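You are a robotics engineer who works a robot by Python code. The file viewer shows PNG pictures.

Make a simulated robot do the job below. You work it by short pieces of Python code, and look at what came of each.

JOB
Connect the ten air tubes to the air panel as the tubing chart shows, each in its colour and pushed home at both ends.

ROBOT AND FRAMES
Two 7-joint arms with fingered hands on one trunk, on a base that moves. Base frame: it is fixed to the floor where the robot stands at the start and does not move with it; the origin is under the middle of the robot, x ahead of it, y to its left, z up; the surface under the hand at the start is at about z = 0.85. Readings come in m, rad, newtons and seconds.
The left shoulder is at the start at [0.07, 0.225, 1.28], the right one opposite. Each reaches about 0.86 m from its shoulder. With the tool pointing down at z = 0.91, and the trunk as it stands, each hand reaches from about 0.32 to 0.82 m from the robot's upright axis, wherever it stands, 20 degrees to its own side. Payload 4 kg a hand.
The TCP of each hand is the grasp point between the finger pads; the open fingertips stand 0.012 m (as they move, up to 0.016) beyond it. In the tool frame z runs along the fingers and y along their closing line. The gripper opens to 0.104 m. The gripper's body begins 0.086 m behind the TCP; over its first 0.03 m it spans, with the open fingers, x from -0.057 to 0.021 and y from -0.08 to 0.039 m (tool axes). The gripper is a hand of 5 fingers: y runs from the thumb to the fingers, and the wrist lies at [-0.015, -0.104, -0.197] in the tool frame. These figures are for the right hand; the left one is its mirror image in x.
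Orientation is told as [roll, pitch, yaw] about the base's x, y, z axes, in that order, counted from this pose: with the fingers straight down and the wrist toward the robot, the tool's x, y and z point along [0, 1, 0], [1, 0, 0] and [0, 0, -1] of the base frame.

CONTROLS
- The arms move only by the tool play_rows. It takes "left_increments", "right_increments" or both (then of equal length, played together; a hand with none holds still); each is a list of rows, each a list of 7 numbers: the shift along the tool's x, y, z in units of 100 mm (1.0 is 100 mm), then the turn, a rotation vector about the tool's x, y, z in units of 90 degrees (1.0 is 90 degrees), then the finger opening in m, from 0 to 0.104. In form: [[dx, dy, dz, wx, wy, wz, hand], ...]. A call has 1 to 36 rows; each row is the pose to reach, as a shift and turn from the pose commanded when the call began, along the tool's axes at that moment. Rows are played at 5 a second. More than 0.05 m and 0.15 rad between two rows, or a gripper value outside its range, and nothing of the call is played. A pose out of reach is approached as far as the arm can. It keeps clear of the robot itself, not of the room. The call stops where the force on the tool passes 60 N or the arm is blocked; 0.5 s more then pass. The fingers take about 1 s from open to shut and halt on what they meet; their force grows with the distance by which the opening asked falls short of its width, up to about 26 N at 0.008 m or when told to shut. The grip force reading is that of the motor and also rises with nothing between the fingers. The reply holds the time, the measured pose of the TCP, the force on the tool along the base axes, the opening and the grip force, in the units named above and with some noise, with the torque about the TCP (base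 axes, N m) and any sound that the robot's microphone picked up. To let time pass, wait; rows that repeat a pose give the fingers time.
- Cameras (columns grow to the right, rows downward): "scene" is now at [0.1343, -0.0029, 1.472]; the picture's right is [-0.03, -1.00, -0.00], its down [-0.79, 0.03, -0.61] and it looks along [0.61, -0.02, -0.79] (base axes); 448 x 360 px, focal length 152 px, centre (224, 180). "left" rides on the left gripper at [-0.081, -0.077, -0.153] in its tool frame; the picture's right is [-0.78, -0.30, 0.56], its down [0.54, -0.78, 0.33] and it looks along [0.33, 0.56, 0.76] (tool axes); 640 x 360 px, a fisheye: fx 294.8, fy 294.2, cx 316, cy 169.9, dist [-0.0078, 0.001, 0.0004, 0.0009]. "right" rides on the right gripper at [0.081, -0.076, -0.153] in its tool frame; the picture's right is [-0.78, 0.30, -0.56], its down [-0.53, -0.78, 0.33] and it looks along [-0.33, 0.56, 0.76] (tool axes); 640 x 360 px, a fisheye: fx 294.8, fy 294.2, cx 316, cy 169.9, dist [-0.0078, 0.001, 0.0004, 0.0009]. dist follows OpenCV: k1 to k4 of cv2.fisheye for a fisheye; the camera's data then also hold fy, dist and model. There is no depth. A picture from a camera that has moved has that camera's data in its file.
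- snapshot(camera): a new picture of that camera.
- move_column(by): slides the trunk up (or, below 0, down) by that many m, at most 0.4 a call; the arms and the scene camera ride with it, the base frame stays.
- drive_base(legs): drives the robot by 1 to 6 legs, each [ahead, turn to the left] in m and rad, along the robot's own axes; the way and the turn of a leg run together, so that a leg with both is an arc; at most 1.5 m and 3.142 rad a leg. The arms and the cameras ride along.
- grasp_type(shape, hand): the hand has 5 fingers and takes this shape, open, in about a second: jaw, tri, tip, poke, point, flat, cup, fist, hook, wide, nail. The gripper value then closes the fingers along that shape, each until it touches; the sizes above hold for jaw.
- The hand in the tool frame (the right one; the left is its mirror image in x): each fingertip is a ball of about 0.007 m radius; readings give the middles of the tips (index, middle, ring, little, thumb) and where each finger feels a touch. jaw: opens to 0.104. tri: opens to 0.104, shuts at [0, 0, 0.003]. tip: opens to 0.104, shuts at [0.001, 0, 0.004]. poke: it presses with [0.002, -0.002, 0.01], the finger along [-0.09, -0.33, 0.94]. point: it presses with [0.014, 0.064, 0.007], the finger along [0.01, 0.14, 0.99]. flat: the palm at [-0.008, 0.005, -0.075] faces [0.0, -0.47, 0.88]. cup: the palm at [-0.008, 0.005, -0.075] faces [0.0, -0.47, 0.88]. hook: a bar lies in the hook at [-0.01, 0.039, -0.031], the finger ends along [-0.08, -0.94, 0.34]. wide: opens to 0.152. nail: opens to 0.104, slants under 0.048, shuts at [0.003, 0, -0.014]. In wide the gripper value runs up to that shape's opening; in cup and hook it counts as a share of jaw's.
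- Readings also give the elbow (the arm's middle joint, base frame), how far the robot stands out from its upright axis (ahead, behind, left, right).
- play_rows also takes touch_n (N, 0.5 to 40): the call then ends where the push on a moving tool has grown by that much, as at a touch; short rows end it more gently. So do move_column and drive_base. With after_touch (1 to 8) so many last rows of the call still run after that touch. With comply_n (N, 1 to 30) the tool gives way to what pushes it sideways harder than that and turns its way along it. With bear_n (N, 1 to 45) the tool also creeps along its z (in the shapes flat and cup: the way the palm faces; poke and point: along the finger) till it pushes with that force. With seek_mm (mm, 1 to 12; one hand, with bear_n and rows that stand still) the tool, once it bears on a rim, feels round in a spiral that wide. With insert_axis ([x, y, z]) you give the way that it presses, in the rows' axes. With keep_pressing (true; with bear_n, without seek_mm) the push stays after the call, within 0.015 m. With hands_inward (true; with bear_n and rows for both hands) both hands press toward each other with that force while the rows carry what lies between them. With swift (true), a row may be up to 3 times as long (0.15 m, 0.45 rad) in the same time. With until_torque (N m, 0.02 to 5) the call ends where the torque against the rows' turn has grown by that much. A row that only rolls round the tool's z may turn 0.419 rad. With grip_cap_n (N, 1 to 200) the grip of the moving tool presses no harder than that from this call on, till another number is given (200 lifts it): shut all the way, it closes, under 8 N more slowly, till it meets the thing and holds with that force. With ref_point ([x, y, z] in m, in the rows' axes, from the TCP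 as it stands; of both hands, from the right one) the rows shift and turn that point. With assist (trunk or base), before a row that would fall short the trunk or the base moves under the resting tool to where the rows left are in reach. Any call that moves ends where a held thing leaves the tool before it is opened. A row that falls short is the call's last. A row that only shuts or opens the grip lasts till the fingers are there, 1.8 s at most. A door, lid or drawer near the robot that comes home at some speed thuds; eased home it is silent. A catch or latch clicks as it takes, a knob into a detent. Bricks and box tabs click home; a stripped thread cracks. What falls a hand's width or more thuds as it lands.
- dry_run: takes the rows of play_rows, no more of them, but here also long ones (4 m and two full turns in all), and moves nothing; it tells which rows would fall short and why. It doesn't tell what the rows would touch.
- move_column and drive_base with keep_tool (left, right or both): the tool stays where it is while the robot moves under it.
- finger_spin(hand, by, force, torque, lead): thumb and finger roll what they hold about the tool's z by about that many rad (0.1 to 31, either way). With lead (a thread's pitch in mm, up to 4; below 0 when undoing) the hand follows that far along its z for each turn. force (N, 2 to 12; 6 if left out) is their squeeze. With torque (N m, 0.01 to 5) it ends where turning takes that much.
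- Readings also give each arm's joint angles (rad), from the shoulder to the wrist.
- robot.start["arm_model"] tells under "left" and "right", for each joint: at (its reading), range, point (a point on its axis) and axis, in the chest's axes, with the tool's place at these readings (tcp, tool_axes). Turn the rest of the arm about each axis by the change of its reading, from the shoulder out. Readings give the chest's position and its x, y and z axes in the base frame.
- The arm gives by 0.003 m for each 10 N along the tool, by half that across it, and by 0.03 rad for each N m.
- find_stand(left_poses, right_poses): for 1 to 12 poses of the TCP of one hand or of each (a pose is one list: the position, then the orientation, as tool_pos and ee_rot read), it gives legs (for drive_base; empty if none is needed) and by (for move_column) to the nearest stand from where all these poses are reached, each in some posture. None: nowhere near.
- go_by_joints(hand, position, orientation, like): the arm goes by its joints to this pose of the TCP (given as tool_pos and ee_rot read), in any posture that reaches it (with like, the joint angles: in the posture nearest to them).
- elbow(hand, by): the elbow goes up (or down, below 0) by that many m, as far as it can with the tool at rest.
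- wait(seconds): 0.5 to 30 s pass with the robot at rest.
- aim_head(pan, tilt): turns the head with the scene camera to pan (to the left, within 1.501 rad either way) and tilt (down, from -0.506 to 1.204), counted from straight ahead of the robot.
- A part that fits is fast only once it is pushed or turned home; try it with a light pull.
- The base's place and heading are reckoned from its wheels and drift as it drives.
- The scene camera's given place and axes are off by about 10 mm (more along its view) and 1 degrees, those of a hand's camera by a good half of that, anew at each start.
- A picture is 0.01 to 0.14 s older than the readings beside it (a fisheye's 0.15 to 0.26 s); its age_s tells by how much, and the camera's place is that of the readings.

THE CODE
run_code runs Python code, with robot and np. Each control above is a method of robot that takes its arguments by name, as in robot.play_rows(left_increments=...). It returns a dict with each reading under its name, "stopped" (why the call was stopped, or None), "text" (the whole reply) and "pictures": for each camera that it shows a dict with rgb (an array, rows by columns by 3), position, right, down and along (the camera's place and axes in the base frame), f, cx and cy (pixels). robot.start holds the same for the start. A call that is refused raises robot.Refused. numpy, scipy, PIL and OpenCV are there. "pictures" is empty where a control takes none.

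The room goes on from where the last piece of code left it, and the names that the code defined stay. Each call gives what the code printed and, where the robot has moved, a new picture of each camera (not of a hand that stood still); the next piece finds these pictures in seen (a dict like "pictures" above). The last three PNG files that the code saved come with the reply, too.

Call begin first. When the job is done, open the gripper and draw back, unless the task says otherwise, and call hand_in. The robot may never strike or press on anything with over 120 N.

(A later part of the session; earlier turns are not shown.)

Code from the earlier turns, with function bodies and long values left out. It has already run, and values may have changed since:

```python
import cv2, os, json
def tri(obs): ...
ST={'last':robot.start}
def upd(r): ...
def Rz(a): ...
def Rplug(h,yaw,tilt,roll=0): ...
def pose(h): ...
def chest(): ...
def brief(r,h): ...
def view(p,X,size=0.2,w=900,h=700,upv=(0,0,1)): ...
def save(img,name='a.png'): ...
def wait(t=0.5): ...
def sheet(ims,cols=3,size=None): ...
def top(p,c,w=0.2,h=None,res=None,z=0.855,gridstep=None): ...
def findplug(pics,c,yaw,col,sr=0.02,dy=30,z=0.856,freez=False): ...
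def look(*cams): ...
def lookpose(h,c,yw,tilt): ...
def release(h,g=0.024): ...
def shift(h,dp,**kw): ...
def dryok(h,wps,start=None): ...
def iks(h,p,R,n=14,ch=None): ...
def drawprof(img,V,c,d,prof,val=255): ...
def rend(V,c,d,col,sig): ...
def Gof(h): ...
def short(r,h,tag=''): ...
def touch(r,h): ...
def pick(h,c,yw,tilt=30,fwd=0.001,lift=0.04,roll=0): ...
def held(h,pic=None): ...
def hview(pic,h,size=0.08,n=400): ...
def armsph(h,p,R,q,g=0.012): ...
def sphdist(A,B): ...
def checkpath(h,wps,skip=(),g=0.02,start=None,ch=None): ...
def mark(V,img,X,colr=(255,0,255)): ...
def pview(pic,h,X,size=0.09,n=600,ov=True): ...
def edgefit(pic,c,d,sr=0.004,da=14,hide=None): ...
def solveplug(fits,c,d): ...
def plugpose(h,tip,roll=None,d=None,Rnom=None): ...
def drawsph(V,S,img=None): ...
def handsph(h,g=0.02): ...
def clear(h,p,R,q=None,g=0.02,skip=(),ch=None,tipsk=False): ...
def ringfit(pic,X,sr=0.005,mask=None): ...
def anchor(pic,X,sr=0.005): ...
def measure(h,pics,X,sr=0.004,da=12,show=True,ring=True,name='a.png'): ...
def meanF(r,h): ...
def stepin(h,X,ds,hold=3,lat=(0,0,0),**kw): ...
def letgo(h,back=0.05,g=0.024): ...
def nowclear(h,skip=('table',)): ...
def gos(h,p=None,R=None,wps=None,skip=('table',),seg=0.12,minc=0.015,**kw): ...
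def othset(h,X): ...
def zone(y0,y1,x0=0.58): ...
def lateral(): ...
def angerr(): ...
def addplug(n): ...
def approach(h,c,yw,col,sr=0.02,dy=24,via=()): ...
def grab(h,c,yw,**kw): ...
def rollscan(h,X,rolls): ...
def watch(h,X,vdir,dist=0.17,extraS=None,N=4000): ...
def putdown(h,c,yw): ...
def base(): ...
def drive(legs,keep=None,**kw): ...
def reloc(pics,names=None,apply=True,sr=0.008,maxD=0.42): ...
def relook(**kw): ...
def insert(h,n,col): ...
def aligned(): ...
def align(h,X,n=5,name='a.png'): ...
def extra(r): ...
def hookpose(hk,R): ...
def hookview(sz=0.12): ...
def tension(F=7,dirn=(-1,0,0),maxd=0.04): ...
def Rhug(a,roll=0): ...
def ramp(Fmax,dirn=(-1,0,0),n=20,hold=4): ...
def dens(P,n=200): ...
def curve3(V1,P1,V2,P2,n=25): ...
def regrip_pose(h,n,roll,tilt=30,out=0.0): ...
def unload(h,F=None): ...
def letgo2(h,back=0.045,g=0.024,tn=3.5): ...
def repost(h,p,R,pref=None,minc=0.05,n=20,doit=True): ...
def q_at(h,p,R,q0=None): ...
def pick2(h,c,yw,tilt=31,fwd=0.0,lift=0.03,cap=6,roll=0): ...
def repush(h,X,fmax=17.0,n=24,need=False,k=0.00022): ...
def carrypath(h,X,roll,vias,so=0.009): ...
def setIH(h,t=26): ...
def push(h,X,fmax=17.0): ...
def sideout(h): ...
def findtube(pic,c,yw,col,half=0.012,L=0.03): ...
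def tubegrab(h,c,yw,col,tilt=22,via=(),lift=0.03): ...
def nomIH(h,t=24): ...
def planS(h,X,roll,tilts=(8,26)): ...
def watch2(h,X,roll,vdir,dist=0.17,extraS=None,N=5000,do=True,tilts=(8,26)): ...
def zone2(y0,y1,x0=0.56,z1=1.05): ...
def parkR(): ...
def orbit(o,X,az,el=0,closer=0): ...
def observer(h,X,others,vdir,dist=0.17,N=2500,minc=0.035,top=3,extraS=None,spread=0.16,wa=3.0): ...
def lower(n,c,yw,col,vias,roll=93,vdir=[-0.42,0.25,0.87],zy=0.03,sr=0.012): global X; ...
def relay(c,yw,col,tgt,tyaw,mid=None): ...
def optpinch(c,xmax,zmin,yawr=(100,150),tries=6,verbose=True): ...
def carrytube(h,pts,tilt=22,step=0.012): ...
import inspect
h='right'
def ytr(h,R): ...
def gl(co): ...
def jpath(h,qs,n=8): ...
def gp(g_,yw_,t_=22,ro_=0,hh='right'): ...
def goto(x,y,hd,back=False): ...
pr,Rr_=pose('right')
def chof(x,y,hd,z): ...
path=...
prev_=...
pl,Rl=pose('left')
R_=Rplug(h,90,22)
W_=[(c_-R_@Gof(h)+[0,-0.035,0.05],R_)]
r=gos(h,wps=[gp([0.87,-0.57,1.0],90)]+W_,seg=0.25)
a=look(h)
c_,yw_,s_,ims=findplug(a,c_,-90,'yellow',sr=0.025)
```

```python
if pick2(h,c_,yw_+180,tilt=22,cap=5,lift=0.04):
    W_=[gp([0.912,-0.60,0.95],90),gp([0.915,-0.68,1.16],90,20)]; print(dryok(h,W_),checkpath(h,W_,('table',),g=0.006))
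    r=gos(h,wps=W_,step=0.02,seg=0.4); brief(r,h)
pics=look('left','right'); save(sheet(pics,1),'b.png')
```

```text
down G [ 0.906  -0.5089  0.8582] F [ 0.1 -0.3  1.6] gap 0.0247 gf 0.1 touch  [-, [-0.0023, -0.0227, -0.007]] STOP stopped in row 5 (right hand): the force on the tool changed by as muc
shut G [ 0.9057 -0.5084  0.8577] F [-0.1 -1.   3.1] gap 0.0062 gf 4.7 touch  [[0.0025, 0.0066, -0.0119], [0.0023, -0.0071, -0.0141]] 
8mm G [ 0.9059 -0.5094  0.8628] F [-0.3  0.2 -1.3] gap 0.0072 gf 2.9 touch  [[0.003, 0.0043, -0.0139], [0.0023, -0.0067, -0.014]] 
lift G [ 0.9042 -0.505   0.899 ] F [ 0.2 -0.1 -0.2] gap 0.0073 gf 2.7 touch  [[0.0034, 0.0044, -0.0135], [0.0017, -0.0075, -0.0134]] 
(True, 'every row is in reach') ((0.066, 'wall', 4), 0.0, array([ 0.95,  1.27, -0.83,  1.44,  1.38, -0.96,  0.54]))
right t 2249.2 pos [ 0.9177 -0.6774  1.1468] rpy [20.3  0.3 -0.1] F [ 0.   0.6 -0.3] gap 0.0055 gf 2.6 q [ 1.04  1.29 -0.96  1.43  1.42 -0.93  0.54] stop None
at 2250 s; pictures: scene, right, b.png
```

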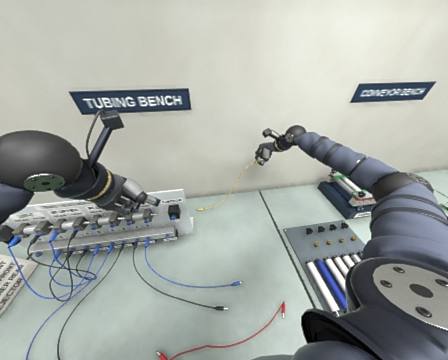

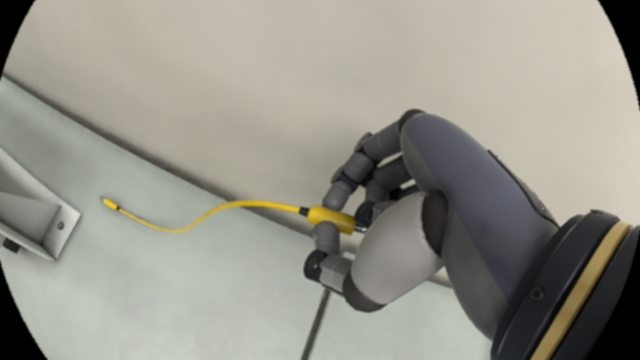

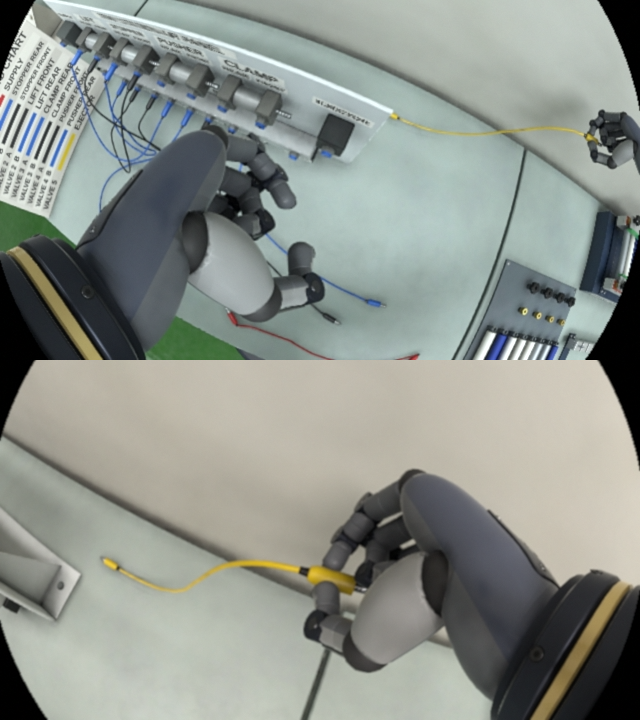

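```python
W_=[gp([0.90,-0.62,1.37],90,12)]; print(dryok(h,W_),checkpath(h,W_,('table',),g=0.006))
r=gos(h,wps=W_,step=0.018,seg=0.4); brief(r,h)
r=drive([[-0.17,0.0]]); brief(r,h)
pl,Rl=pose('left'); r=gos('left',np.array([0.45,-0.10,1.20]),Rl); brief(r,'left')
pics=look('left','right'); save(sheet(pics,1),'b.png'); save(top(pics[0],[0.6,-0.45],0.8,0.6,0.001,gridstep=0.05),'c.png')
```

```text
(True, 'every row is in reach') ((0.065, 'wall', 4), 0.0, array([ 1.58,  1.06, -0.93,  1.41,  1.22, -1.57,  0.64]))
right t 2252.9 pos [ 0.8983 -0.6196  1.3549] rpy [11.9 -0.1 -0.1] F [-0.1  0.   0.4] gap 0.0059 gf 3.1 q [ 1.58  1.06 -0.94  1.42  1.22 -1.57  0.65] stop None 
base [ 0.0262 -0.4724 19.0085  1.3475] None 
right t 2254.9 pos [ 0.7386 -0.6775  1.3556] rpy [11.9 -0.1 -0.1] F [-0.1 -0.1 -0.3] gap 0.0059 gf 3.0 q [ 1.58  1.06 -0.93  1.42  1.22 -1.57  0.65] stop None 
left t 2258.5 pos [ 0.4488 -0.0979  1.1996] rpy [-29.9  25.   41. ] F [0.  0.6 0.5] gap 0.0243 gf 0.0 q [ 1.3   1.1  -1.08  1.93  1.46 -1.36  1.46] stop None
at 2259 s; pictures: scene, right, left, b.png, c.png
```

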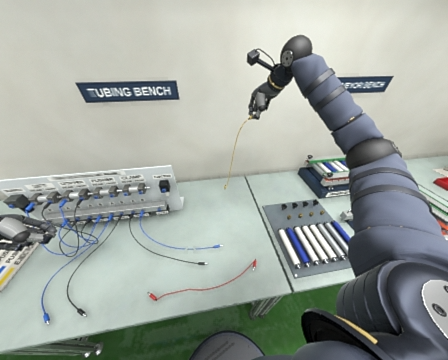

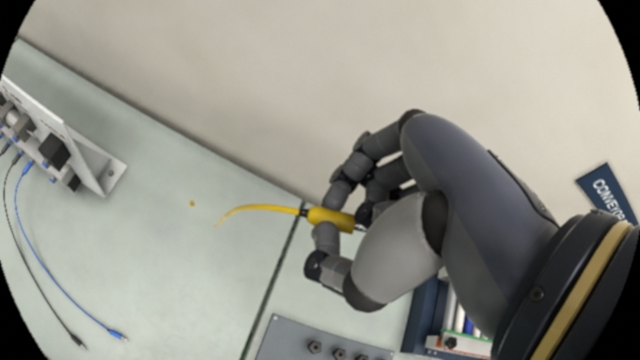

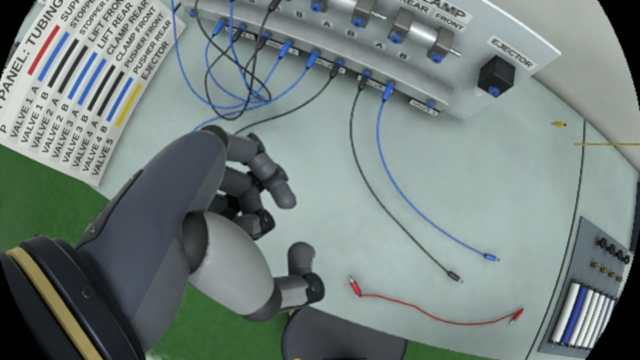

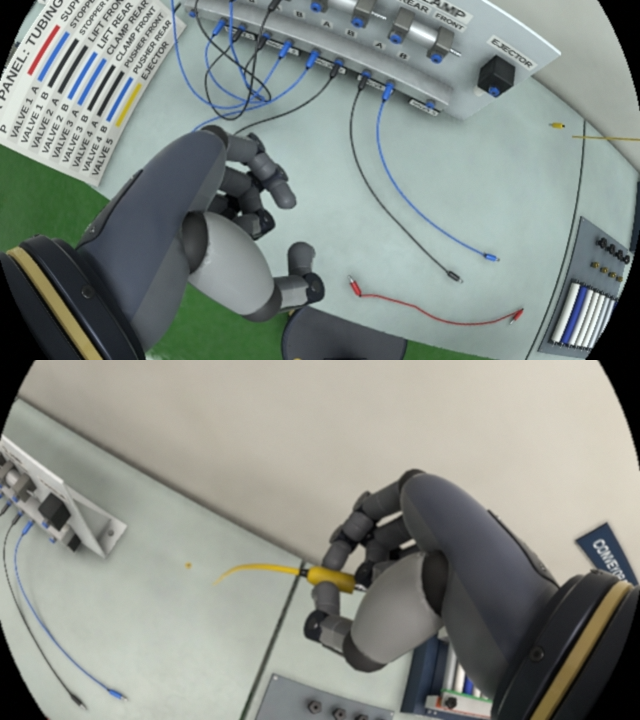

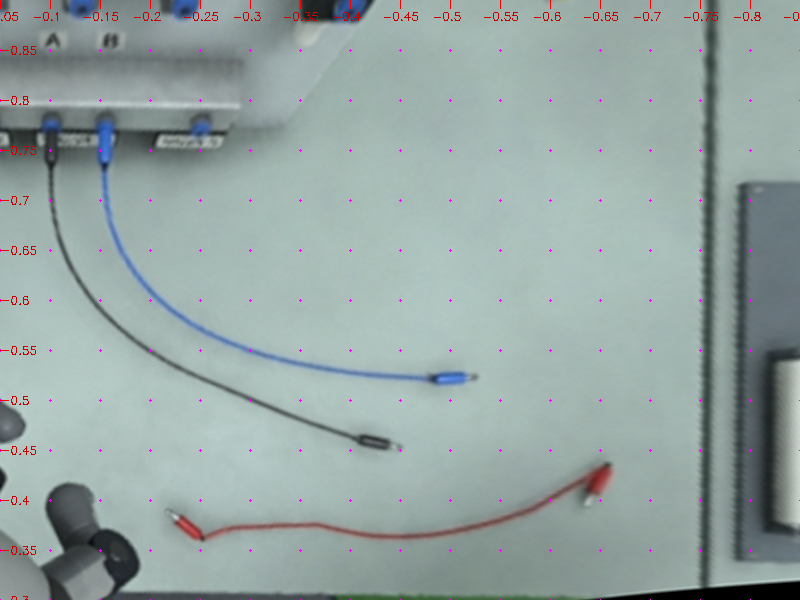

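```python
pics=look('left','right','scene')
z1=cv2.resize(pics[0]['rgb'][90:170,520:640],None,fx=7,fy=7,interpolation=cv2.INTER_CUBIC)
z2=cv2.resize(pics[1]['rgb'][175:255,160:280],None,fx=7,fy=7,interpolation=cv2.INTER_CUBIC)
save(np.vstack([z1,z2]),'a.png'); save(cv2.resize(pics[2]['rgb'][100:230,170:290],None,fx=7,fy=7,interpolation=cv2.INTER_CUBIC),'b.png')
print(meanF(wait(),h))
```

```text
[-0.3625 -0.3271 -0.25  ]
at 2263 s; pictures: scene, a.png, b.png
```

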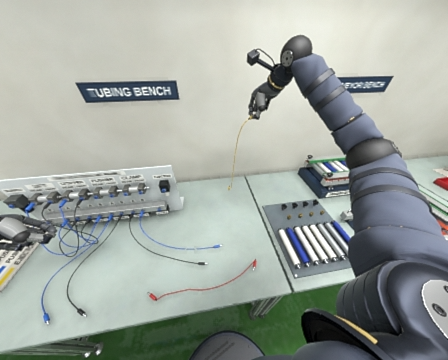

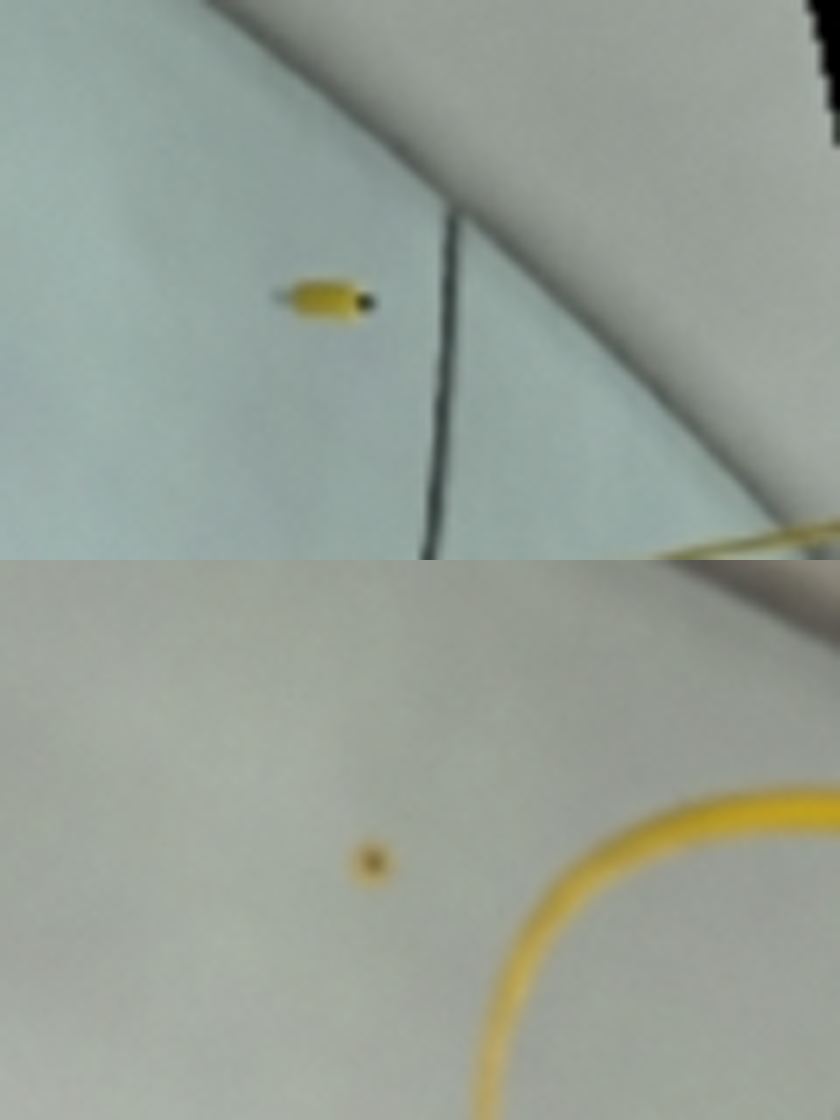

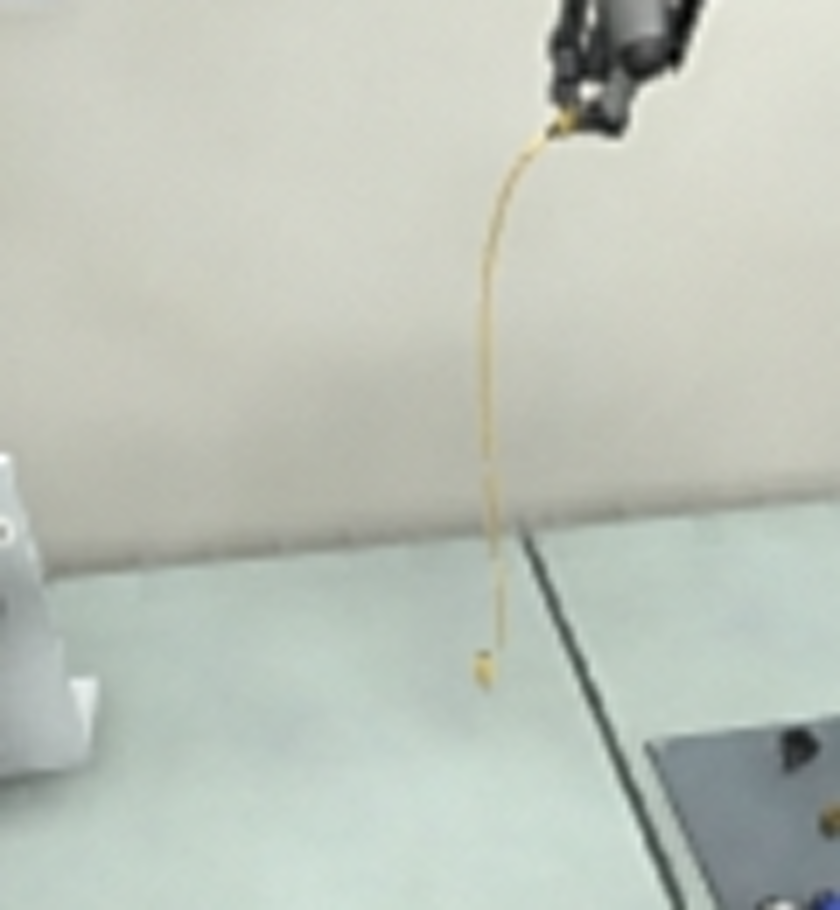

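```python
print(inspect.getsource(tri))
for k_ in range(3):
    pics=look('left','right','scene'); 
    ims=[view(p_,[0.74,-0.60,0.93],0.3,400,400)['rgb'] if p_['cam']!='right' else view(p_,[0.74,-0.60,0.93],0.3,400,400,upv=(1,0,0))['rgb'] for p_ in pics]
    S_=ims if k_==0 else S_+ims
save(sheet(S_,3),'a.png')
print(tri([(pics[0],(520+330/7,90+300/7)),(pics[1],(160+372/7,175+(862-560)/7)),(pics[2],(170+484/7,100+668/7))]))
```

```text
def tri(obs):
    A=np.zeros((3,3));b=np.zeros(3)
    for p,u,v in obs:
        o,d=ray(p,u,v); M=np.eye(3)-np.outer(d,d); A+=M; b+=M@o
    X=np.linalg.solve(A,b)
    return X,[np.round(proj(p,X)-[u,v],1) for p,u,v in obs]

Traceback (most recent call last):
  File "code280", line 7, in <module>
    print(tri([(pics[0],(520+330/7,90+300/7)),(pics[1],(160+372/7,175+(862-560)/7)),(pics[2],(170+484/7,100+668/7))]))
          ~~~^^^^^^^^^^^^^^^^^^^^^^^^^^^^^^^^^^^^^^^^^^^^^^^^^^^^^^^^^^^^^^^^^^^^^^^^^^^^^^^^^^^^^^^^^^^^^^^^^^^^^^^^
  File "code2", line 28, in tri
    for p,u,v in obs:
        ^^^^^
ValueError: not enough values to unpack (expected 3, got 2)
at 2267 s; pictures: scene, a.png
```

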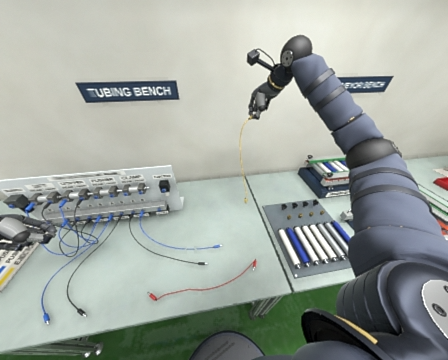

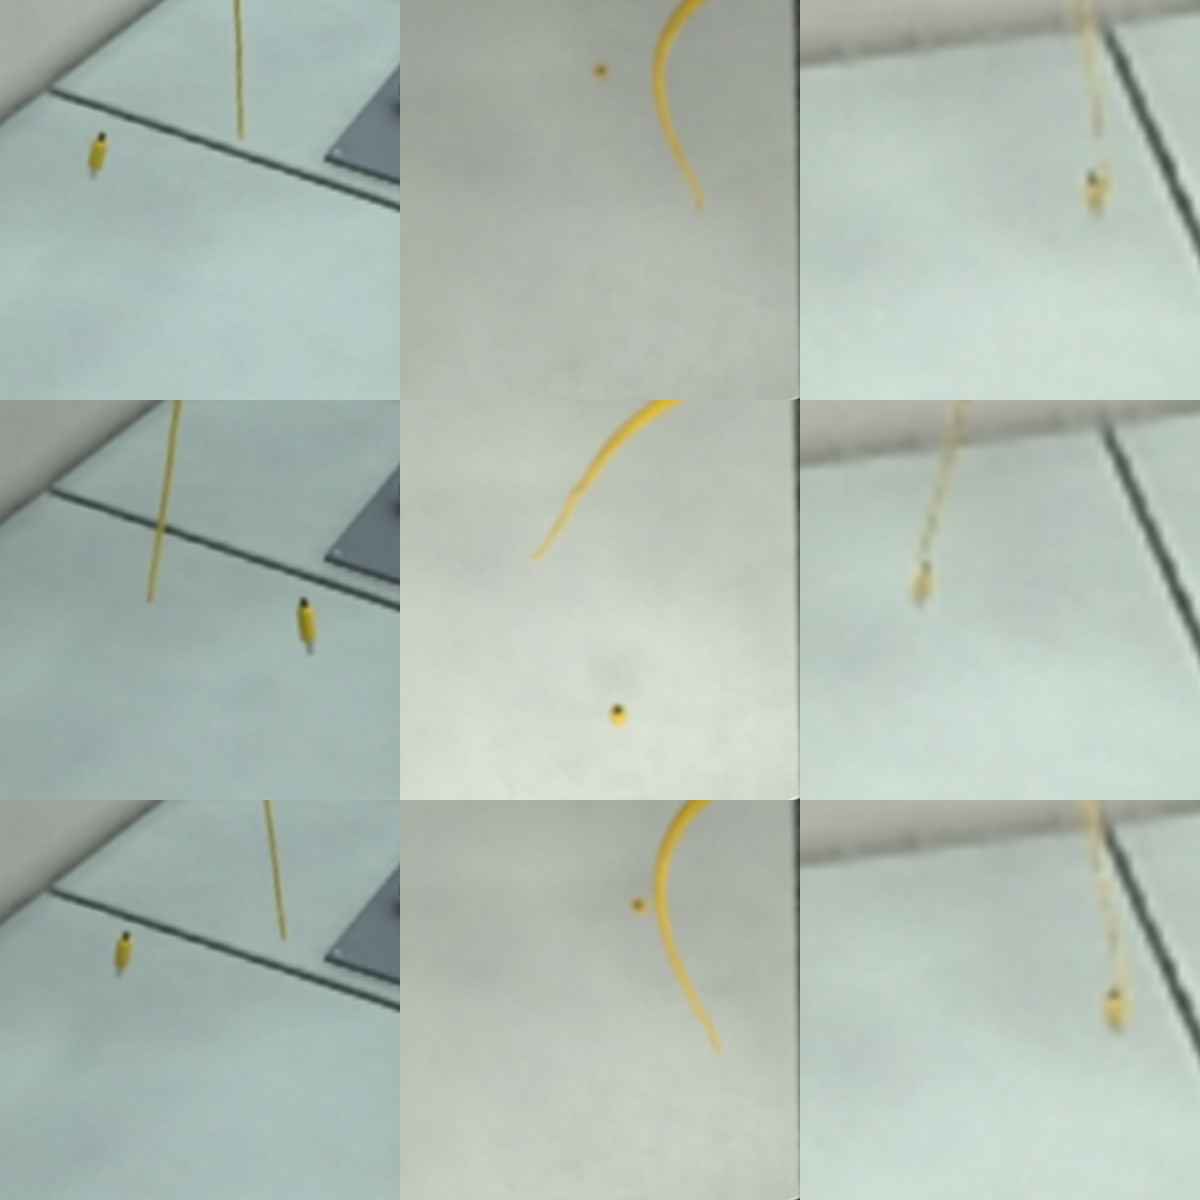

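```python
r=shift(h,[0,0.03,-0.05],step=0.005,quiet=True); wait(2.0) if 'seconds' in inspect.getsource(wait) else wait()
pics=look('left','right','scene')
ims=[view(p_,[0.74,-0.58,0.90],0.3,400,400)['rgb'] if p_['cam']!='right' else view(p_,[0.74,-0.58,0.90],0.3,400,400,upv=(1,0,0))['rgb'] for p_ in pics]
save(sheet(ims,3),'a.png'); brief(ST['last'],h)
```

```text
right t 2274.6 pos [ 0.7399 -0.6472  1.3049] rpy [11.9 -0.1 -0.1] F [-0.5 -0.5 -0.2] gap 0.0051 gf 3.7 q [ 1.48  1.06 -0.95  1.51  1.19 -1.49  0.75] stop None
at 2275 s; pictures: scene, right, a.png
```

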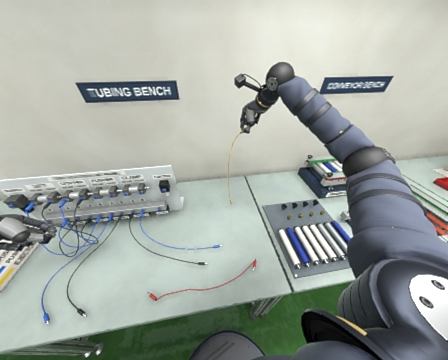

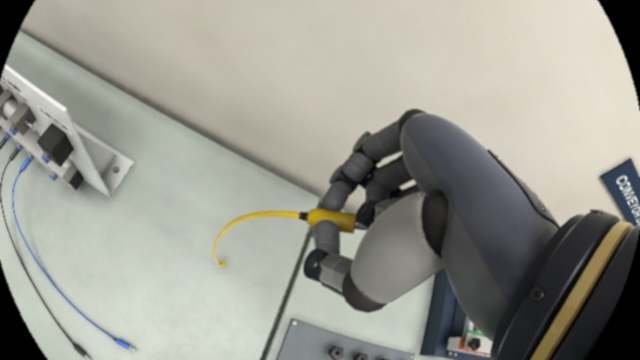

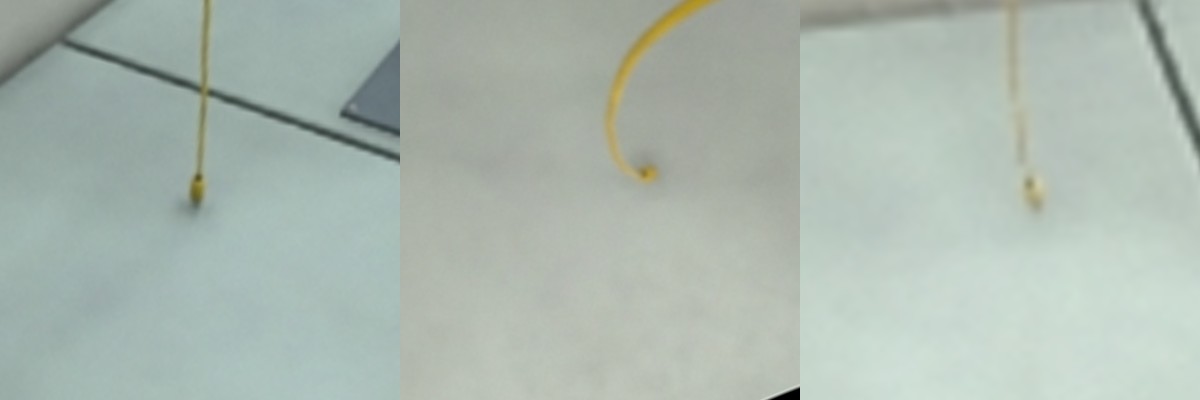

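```python
W_=[gp([0.665,-0.45,1.322],88,12),gp([0.655,-0.30,1.322],85,12)]
print(dryok(h,W_),checkpath(h,W_,('table',),g=0.006))
r=gos(h,wps=W_,step=0.014,astep=0.08,seg=0.4); wait(); brief(r,h)
W_=[gp([0.655,-0.37,1.28],84,14),gp([0.635,-0.53,1.13],82,20),gp([0.605,-0.64,0.97],82),gp([0.59,-0.69,0.885],82)]
print(dryok(h,W_),checkpath(h,W_,('table',),g=0.006))
pics=look('left','right'); save(sheet(pics,1),'b.png')
```

```text
(True, 'every row is in reach') ((0.164, 'panel', 2), 0.0, array([ 1.75,  0.31, -1.35,  1.39,  1.05, -1.62,  1.49]))
right t 2281.1 pos [ 0.654  -0.2991  1.3074] rpy [12.   0.1 -5.1] F [-0.4 -0.2  0.1] gap 0.0052 gf 3.3 q [ 1.63  0.27 -1.17  1.39  0.91 -1.73  1.43] stop None 
(True, 'every row is in reach') ((0.033, 'conv', 7), 0.0, array([ 0.28,  1.27, -1.04,  1.76,  0.12, -0.47,  1.91]))
at 2282 s; pictures: scene, right, b.png
```

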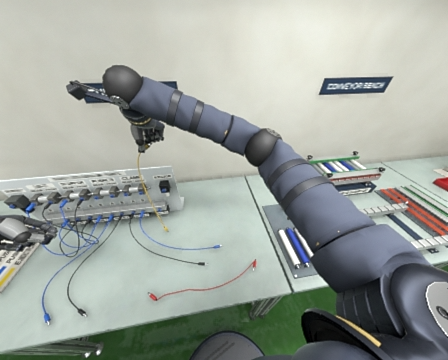

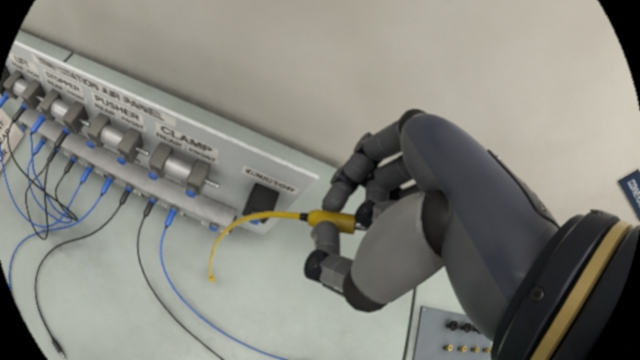

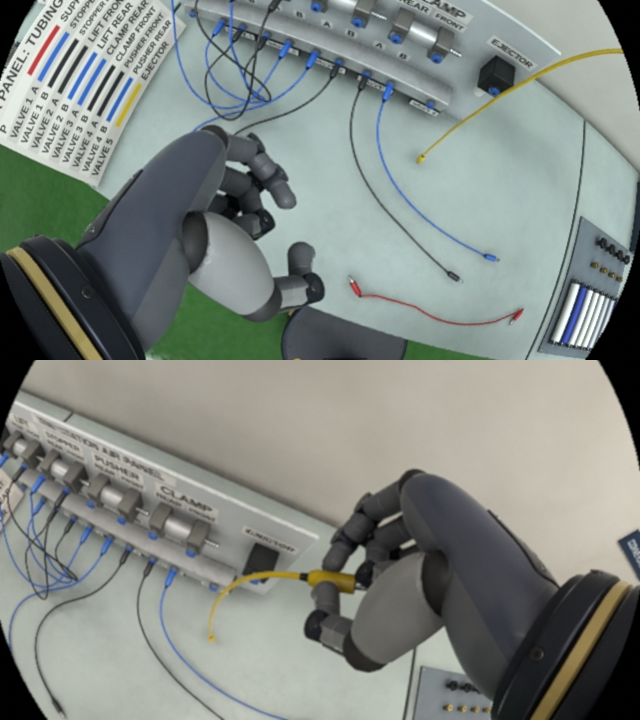

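```python
W_=[gp([0.675,-0.26,1.335],85,12),gp([0.675,-0.33,1.315],85,12),gp([0.67,-0.42,1.26],84,14),gp([0.645,-0.55,1.13],82,20),gp([0.61,-0.65,0.97],82),gp([0.595,-0.70,0.875],82)]
print(dryok(h,W_),checkpath(h,W_,('table',),g=0.006))
r=gos(h,wps=W_,step=0.016,astep=0.08,seg=0.4); brief(r,h)
pics=look('left','right'); save(sheet(pics,1),'b.png'); save(top(pics[0],[0.6,-0.45],0.8,0.6,0.001,gridstep=0.05),'c.png')
```

```text
(True, 'every row is in reach') ((0.019, 'conv', 7), 0.0, array([ 0.28,  1.26, -1.05,  1.71,  0.11, -0.43,  1.91]))
right t 2294.6 pos [ 0.5961 -0.695   0.8587] rpy [22.2 -0.2 -7.7] F [ 0.6 -0.5 -0.4] gap 0.0052 gf 3.0 q [ 0.38  1.25 -1.18  1.69  0.02 -0.41  2.03] stop None
at 2295 s; pictures: scene, right, b.png, c.png
```

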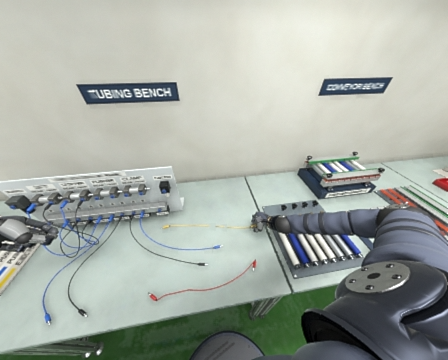

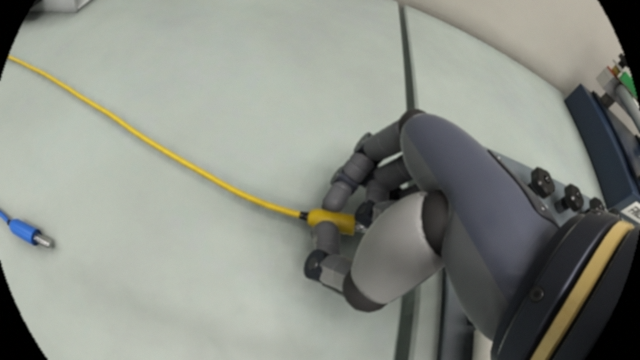

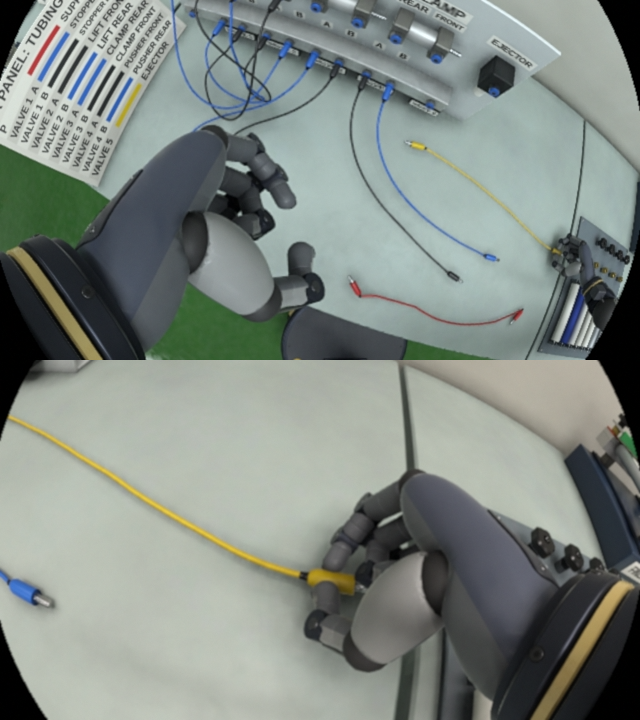

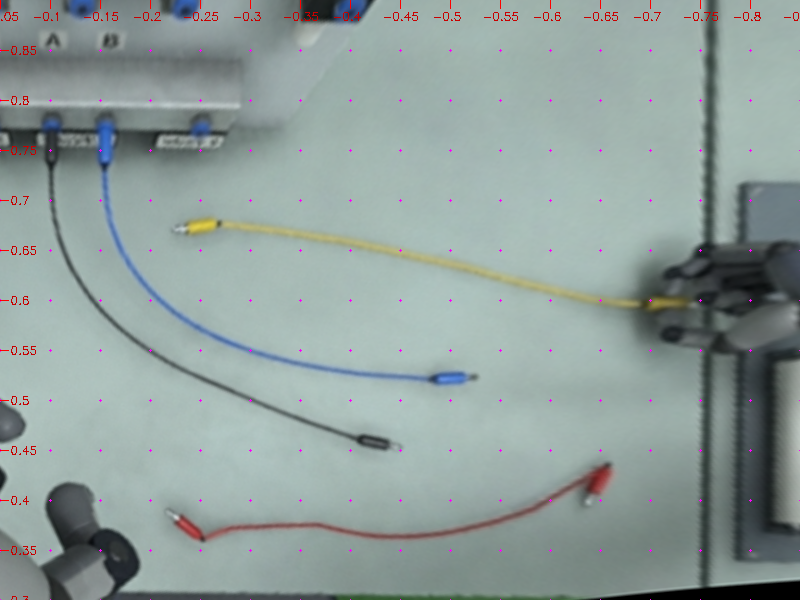

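```python
for cc_,yy_ in [((0.668,-0.252),98),((0.668,-0.252),85),((0.66,-0.275),85)]:
    c_=np.array([*cc_,0.856]); Rg=Rplug(h,yy_,32,0); pg=c_-Rg@Gof(h); lp=lookpose(h,c_,yy_,30)
    print(c_,clear(h,pg,Rg,g=0.024,skip=('table',)),clear(h,pg+[0,0,0.03],Rg,g=0.024,skip=('table',)),clear(h,*lp,g=0.024,skip=('table',)),clear(h,lp[0]+[0,0,0.03],lp[1],g=0.024,skip=('table',)))
```

```text
[ 0.668 -0.252  0.856] (0.011, 'man', 3) (0.01, 'man', 3) (0.035, 'panel', 4) (0.027, 'ejb', 4)
[ 0.668 -0.252  0.856] (0.017, 'man', 3) (0.016, 'man', 2) (0.048, 'panel', 3) (0.043, 'ejb', 4)
[ 0.66  -0.275  0.856] (0.039, 'man', 3) (0.035, 'man', 2) (0.056, 'panel', 3) (0.056, 'panel', 3)
at 2295 s; pictures: none, as the robot has not moved
```

```python
W_=[gp([0.585,-0.69,0.885],97),gp([0.575,-0.725,0.885],97),gp([0.578,-0.722,0.868],92)]
print(dryok(h,W_),checkpath(h,W_,('table',),g=0.006))
r=gos(h,wps=W_,step=0.006,astep=0.04,seg=0.4,minc=0.008); brief(r,h)
pics=look('left','right'); save(top(pics[0],[0.6,-0.45],0.8,0.6,0.001,gridstep=0.05),'c.png')
```

```text
(True, 'every row is in reach') ((0.0, 'conv', 7), 0.0, array([ 0.18,  1.29, -0.99,  1.64,  0.17, -0.2 ,  1.72]))
Traceback (most recent call last):
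  File "code285", line 3, in <module>
    r=gos(h,wps=W_,step=0.006,astep=0.04,seg=0.4,minc=0.008); brief(r,h)
  File "code71", line 16, in gos
    r=_go(h,wps=w,skip=skip,minc=minc,**kw)
  File "code12", line 6, in go
    if w[0]<minc: raise Exception('clearance %s'%(w,))
                  ^^^^^^^^^^^^^^^^^^^^^^^^^^^^^^^^^^^^
Exception: clearance (0.0, 'conv', 7)
at 2298 s; pictures: scene, right
```

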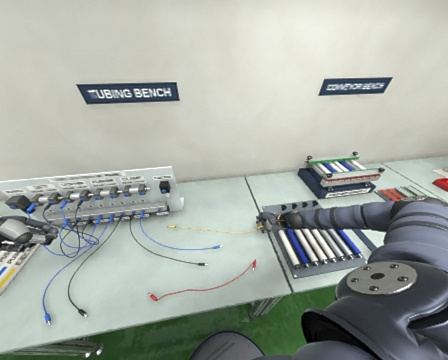

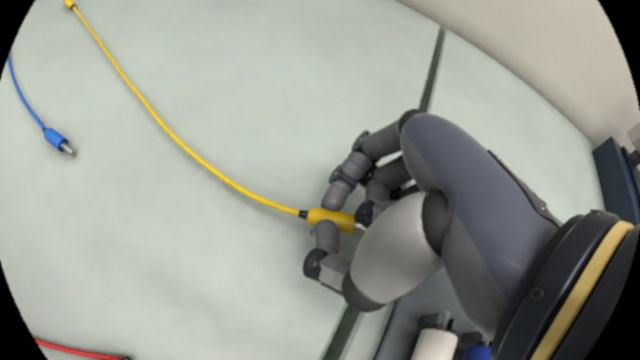

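```python
W_=[gp([0.578,-0.722,0.885],90,8),gp([0.578,-0.722,0.869],88,8)]
print(dryok(h,W_),checkpath(h,W_,('table',),g=0.024))
r=gos(h,wps=W_,step=0.005,astep=0.04,seg=0.4,minc=0.008); brief(r,h)
pics=look('left','right'); save(top(pics[0],[0.6,-0.45],0.8,0.6,0.001,gridstep=0.05),'c.png')
```

```text
(True, 'every row is in reach') ((0.017, 'conv', 10), 0.0, array([ 0.43,  1.29, -1.24,  1.76,  0.16, -0.58,  1.71]))
right t 2301.5 pos [ 0.578  -0.722   0.8555] rpy [ 8.1  0.  -1.8] F [ 0.7  0.7 -0.5] gap 0.0052 gf 2.9 q [ 0.49  1.29 -1.31  1.76  0.14 -0.58  1.74] stop None
at 2302 s; pictures: scene, right, c.png
```

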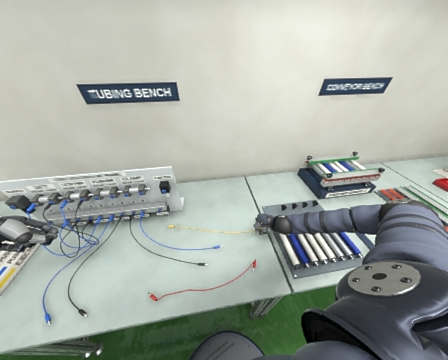

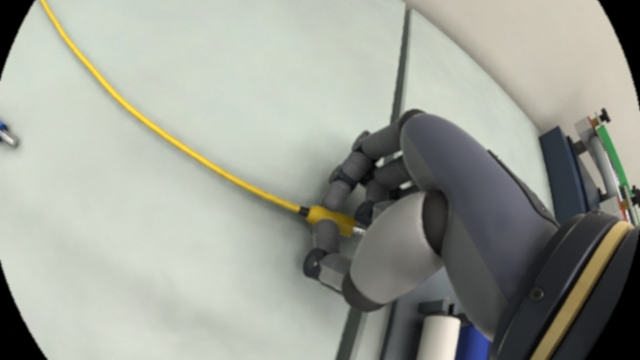

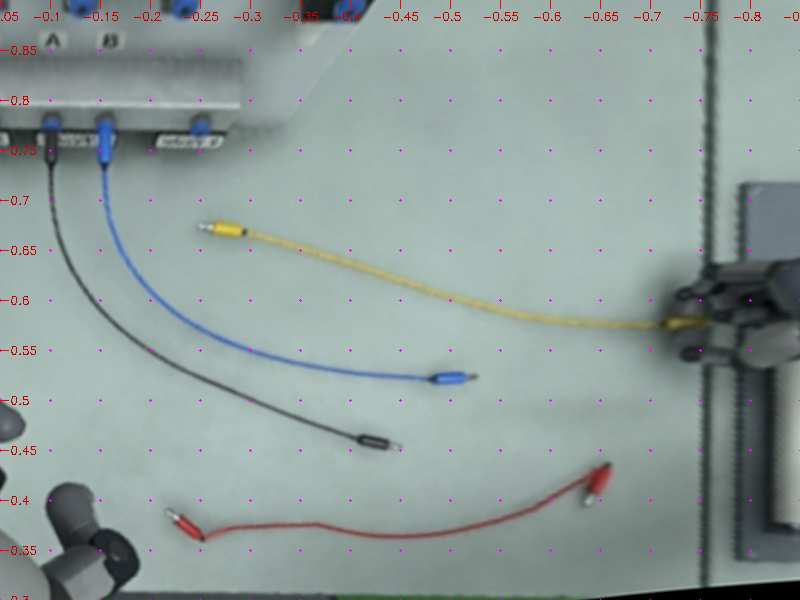

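```python
release(h); shift(h,[0,0,0.06],step=0.012,quiet=True)
W_=[gp([0.56,-0.62,1.05],88,20),gp([0.55,-0.52,1.20],88,22)]; print(dryok(h,W_),checkpath(h,W_))
r=gos(h,wps=W_,seg=0.4); brief(r,h)
r=upd(robot.move_column(by=0.07))
r=goto(0.016,-0.15,13.5); r=upd(robot.move_column(by=1.385-chest()[0][2])); upd(robot.aim_head(pan=-0.3,tilt=0.75))
brief(r,'left'); brief(r,'right'); print(base(),nowclear('left'),nowclear('right'))
W_=[gp([0.62,-0.25,1.05],60,25)]; print(dryok(h,W_),checkpath(h,W_))
r=gos(h,wps=W_,seg=0.4); relook(sr=0.02); relook(sr=0.004)
```

```text
(True, 'every row is in reach') ((0.08, 'conv', 10), 0.0, array([ 0.97,  1.13, -0.84,  2.36,  0.9 , -1.46,  1.57]))
right t 2308.8 pos [ 0.5502 -0.518   1.1867] rpy [22.2  0.1 -2.1] F [0.  0.2 0.1] gap 0.0244 gf 0.0 q [ 1.13  1.18 -1.02  2.36  0.92 -1.39  1.61] stop None 
base [ 0.0203 -0.1473 13.707   1.4158] None 
left t 2320.1 pos [0.4748 0.1844 1.24  ] rpy [-30.   24.8  35.6] F [ 0.4  0.  -0.6] gap 0.0243 gf 0.1 q [ 1.29  1.1  -1.08  1.94  1.44 -1.35  1.46] stop None 
right t 2320.1 pos [ 0.5378 -0.2406  1.2249] rpy [22.2  0.1 -7.3] F [-0.2 -0.3  0.3] gap 0.0244 gf 0.0 q [ 1.13  1.18 -1.02  2.35  0.92 -1.39  1.61] stop None 
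[ 0.0218 -0.148  13.7455  1.388 ] (0.227, 'chart15', 7) (0.192, 'panel', 2)
(True, 'every row is in reach') ((0.055, 'c_ejector', 3), 0.0, array([ 0.7 ,  0.91, -1.07,  1.96,  0.3 , -1.28,  1.96]))
Traceback (most recent call last):
  File "code287", line 8, in <module>
    r=gos(h,wps=W_,seg=0.4); relook(sr=0.02); relook(sr=0.004)
                             ~~~~~~^^^^^^^^^
  File "code89", line 18, in relook
    def relook(**kw): return reloc(look('left','right'),**kw)
                             ~~~~~^^^^^^^^^^^^^^^^^^^^^^^^^^^
  File "code89", line 8, in reloc
    Y,mx=ringfit(p,X_,sr)
         ~~~~~~~^^^^^^^^^
  File "code64", line 8, in ringfit
    r=np.nan_to_num(cv2.matchTemplate(b,t[n:266-n,n:266-n],cv2.TM_CCOEFF_NORMED,mask=w[n:266-n,n:266-n]),nan=0,posinf=0,neginf=0); _,mx,_,(a,c)=cv2.minMaxLoc(r)
                    ~~~~~~~~~~~~~~~~~^^^^^^^^^^^^^^^^^^^^^^^^^^^^^^^^^^^^^^^^^^^^^^^^^^^^^^^^^^^^^^^^^^^
cv2.error: OpenCV(4.12.0) /io/opencv/modules/imgproc/src/templmatch.cpp:587: error: (-215:Assertion failed) corr.rows <= img.rows + templ.rows - 1 && corr.cols <= img.cols + templ.cols - 1 in function 'crossCorr'
at 2324 s; pictures: scene, right, left
```

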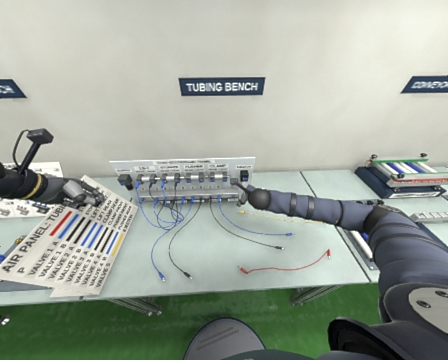

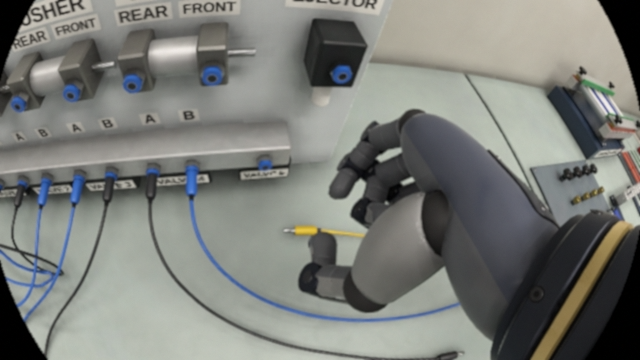

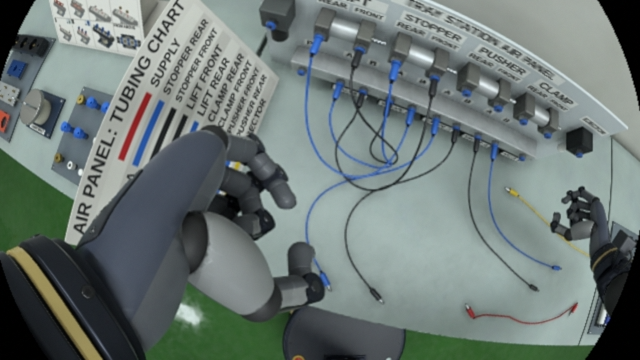

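```python
relook(sr=0.015); relook(sr=0.008); relook(sr=0.004); print(base())
a=look(h); save(top(a,[0.65,-0.3],0.3,0.2,0.0004,gridstep=0.02),'a.png')
```

```text
reloc [ 0.017  -0.0027 -0.0097] n 4 err px 0.13
reloc [0.0004 0.0002 0.0025] n 4 err px 0.13
reloc [-0.0001 -0.      0.0005] n 4 err px 0.09
[ 0.0044 -0.149  14.1274  1.3854]
at 2326 s; pictures: scene, a.png
```

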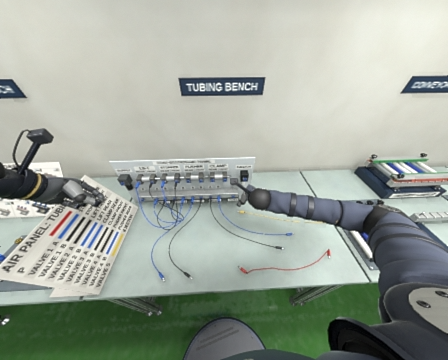

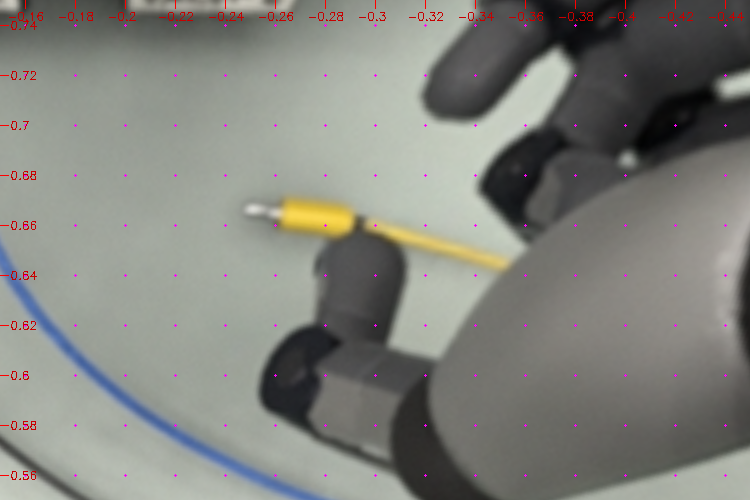

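```python
lower('v5',(0.663,-0.276),84,'yellow',[([0.65,-0.24,0.925],55,30),([0.645,-0.245,0.94],8,90)],zy=-0.05,sr=0.012)
```

```text
plug yellow [ 0.6619 -0.2755  0.856 ] 81.0 ncc 0.988
right t 2328.8 pos [ 0.6588 -0.3137  0.8902] rpy [29.9 -0.3 -6. ] F [-0.1  0.2  1.5] gap 0.0244 gf 0.0 q [ 0.74  0.92 -1.38  1.28  0.53 -0.23  1.55] stop None 
every row is in reach ((0.033, 'c_v5', 1), 0.0, array([ 0.41,  0.56, -0.54,  1.07,  1.7 , -0.67,  1.88]))
down G [ 0.6609 -0.2767  0.8589] F [0.4 0.5 0.4] gap 0.0245 gf 0.0 touch  [-, [-0.0022, -0.0222, -0.0069]] STOP stopped in row 6 (right hand): the force on the tool changed by as muc
shut G [ 0.6625 -0.2753  0.8562] F [ 0.3 -0.3  3. ] gap 0.0076 gf 5.7 touch  [[0.0018, 0.0074, -0.0116], [0.0005, -0.0095, -0.0132]] 
8mm G [ 0.6614 -0.2745  0.8645] F [-0.4 -0.3 -0.5] gap 0.0075 gf 2.7 touch  [[0.0026, 0.0038, -0.0134], [0.0024, -0.0065, -0.0148]] 
lift G [ 0.6619 -0.2765  0.885 ] F [-0.2  0.   0.7] gap 0.0075 gf 3.3 touch  [[0.003, 0.0036, -0.0143], [0.0016, -0.0072, -0.0151]] 
 G [ 0.6158 -0.2528  0.9368] F [-0.  -0.5 -0.4] gap 0.0076 gf 3.7 touch  [[0.004, 0.0048, -0.0145], [0.0018, -0.0071, -0.0144]] 
 G [ 0.6757 -0.2293  0.9292] F [ 0.6  0.6 -0.2] gap 0.0075 gf 2.6 touch  [[0.0027, 0.0041, -0.0116], [0.0032, -0.0079, -0.0119]] 
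obs 1.25 [ 0.5623 -0.2005  0.927 ] [-0.42  0.27  0.87] 0.203 [ 0.94 -0.22 -1.33  0.81  0.82 -1.21  2.09] 0.031
obs 1.32 [ 0.5822 -0.186   0.9254] [-0.44  0.2   0.88] 0.207 [ 0.95 -0.21 -1.35  0.81  0.71 -1.13  1.89] 0.031
obs 1.38 [ 0.5875 -0.1807  0.9252] [-0.47  0.2   0.86] 0.213 [ 0.92 -0.18 -1.35  0.87  0.61 -1.11  1.91] 0.034
ring [(0.92, array([-1. ,  0.2,  0.1])), (0.95, array([ 0.1,  1.5, -0.4]))]
fits [(0.4, (1.5, -0.1, 2.4)), (0.46, (1.2, -1.7, -5.7))]
tip-hole mm: along -10.5  y -1.0 z 2.2 | plug yaw -4.7 pitch 4.5 | err 0.09 IH (array([ 0.0035, -0.0014, -0.0112]), array([ 0.9145, -0.0827,  0.3961]))
at 2354 s; pictures: scene, right, left, a.png
```

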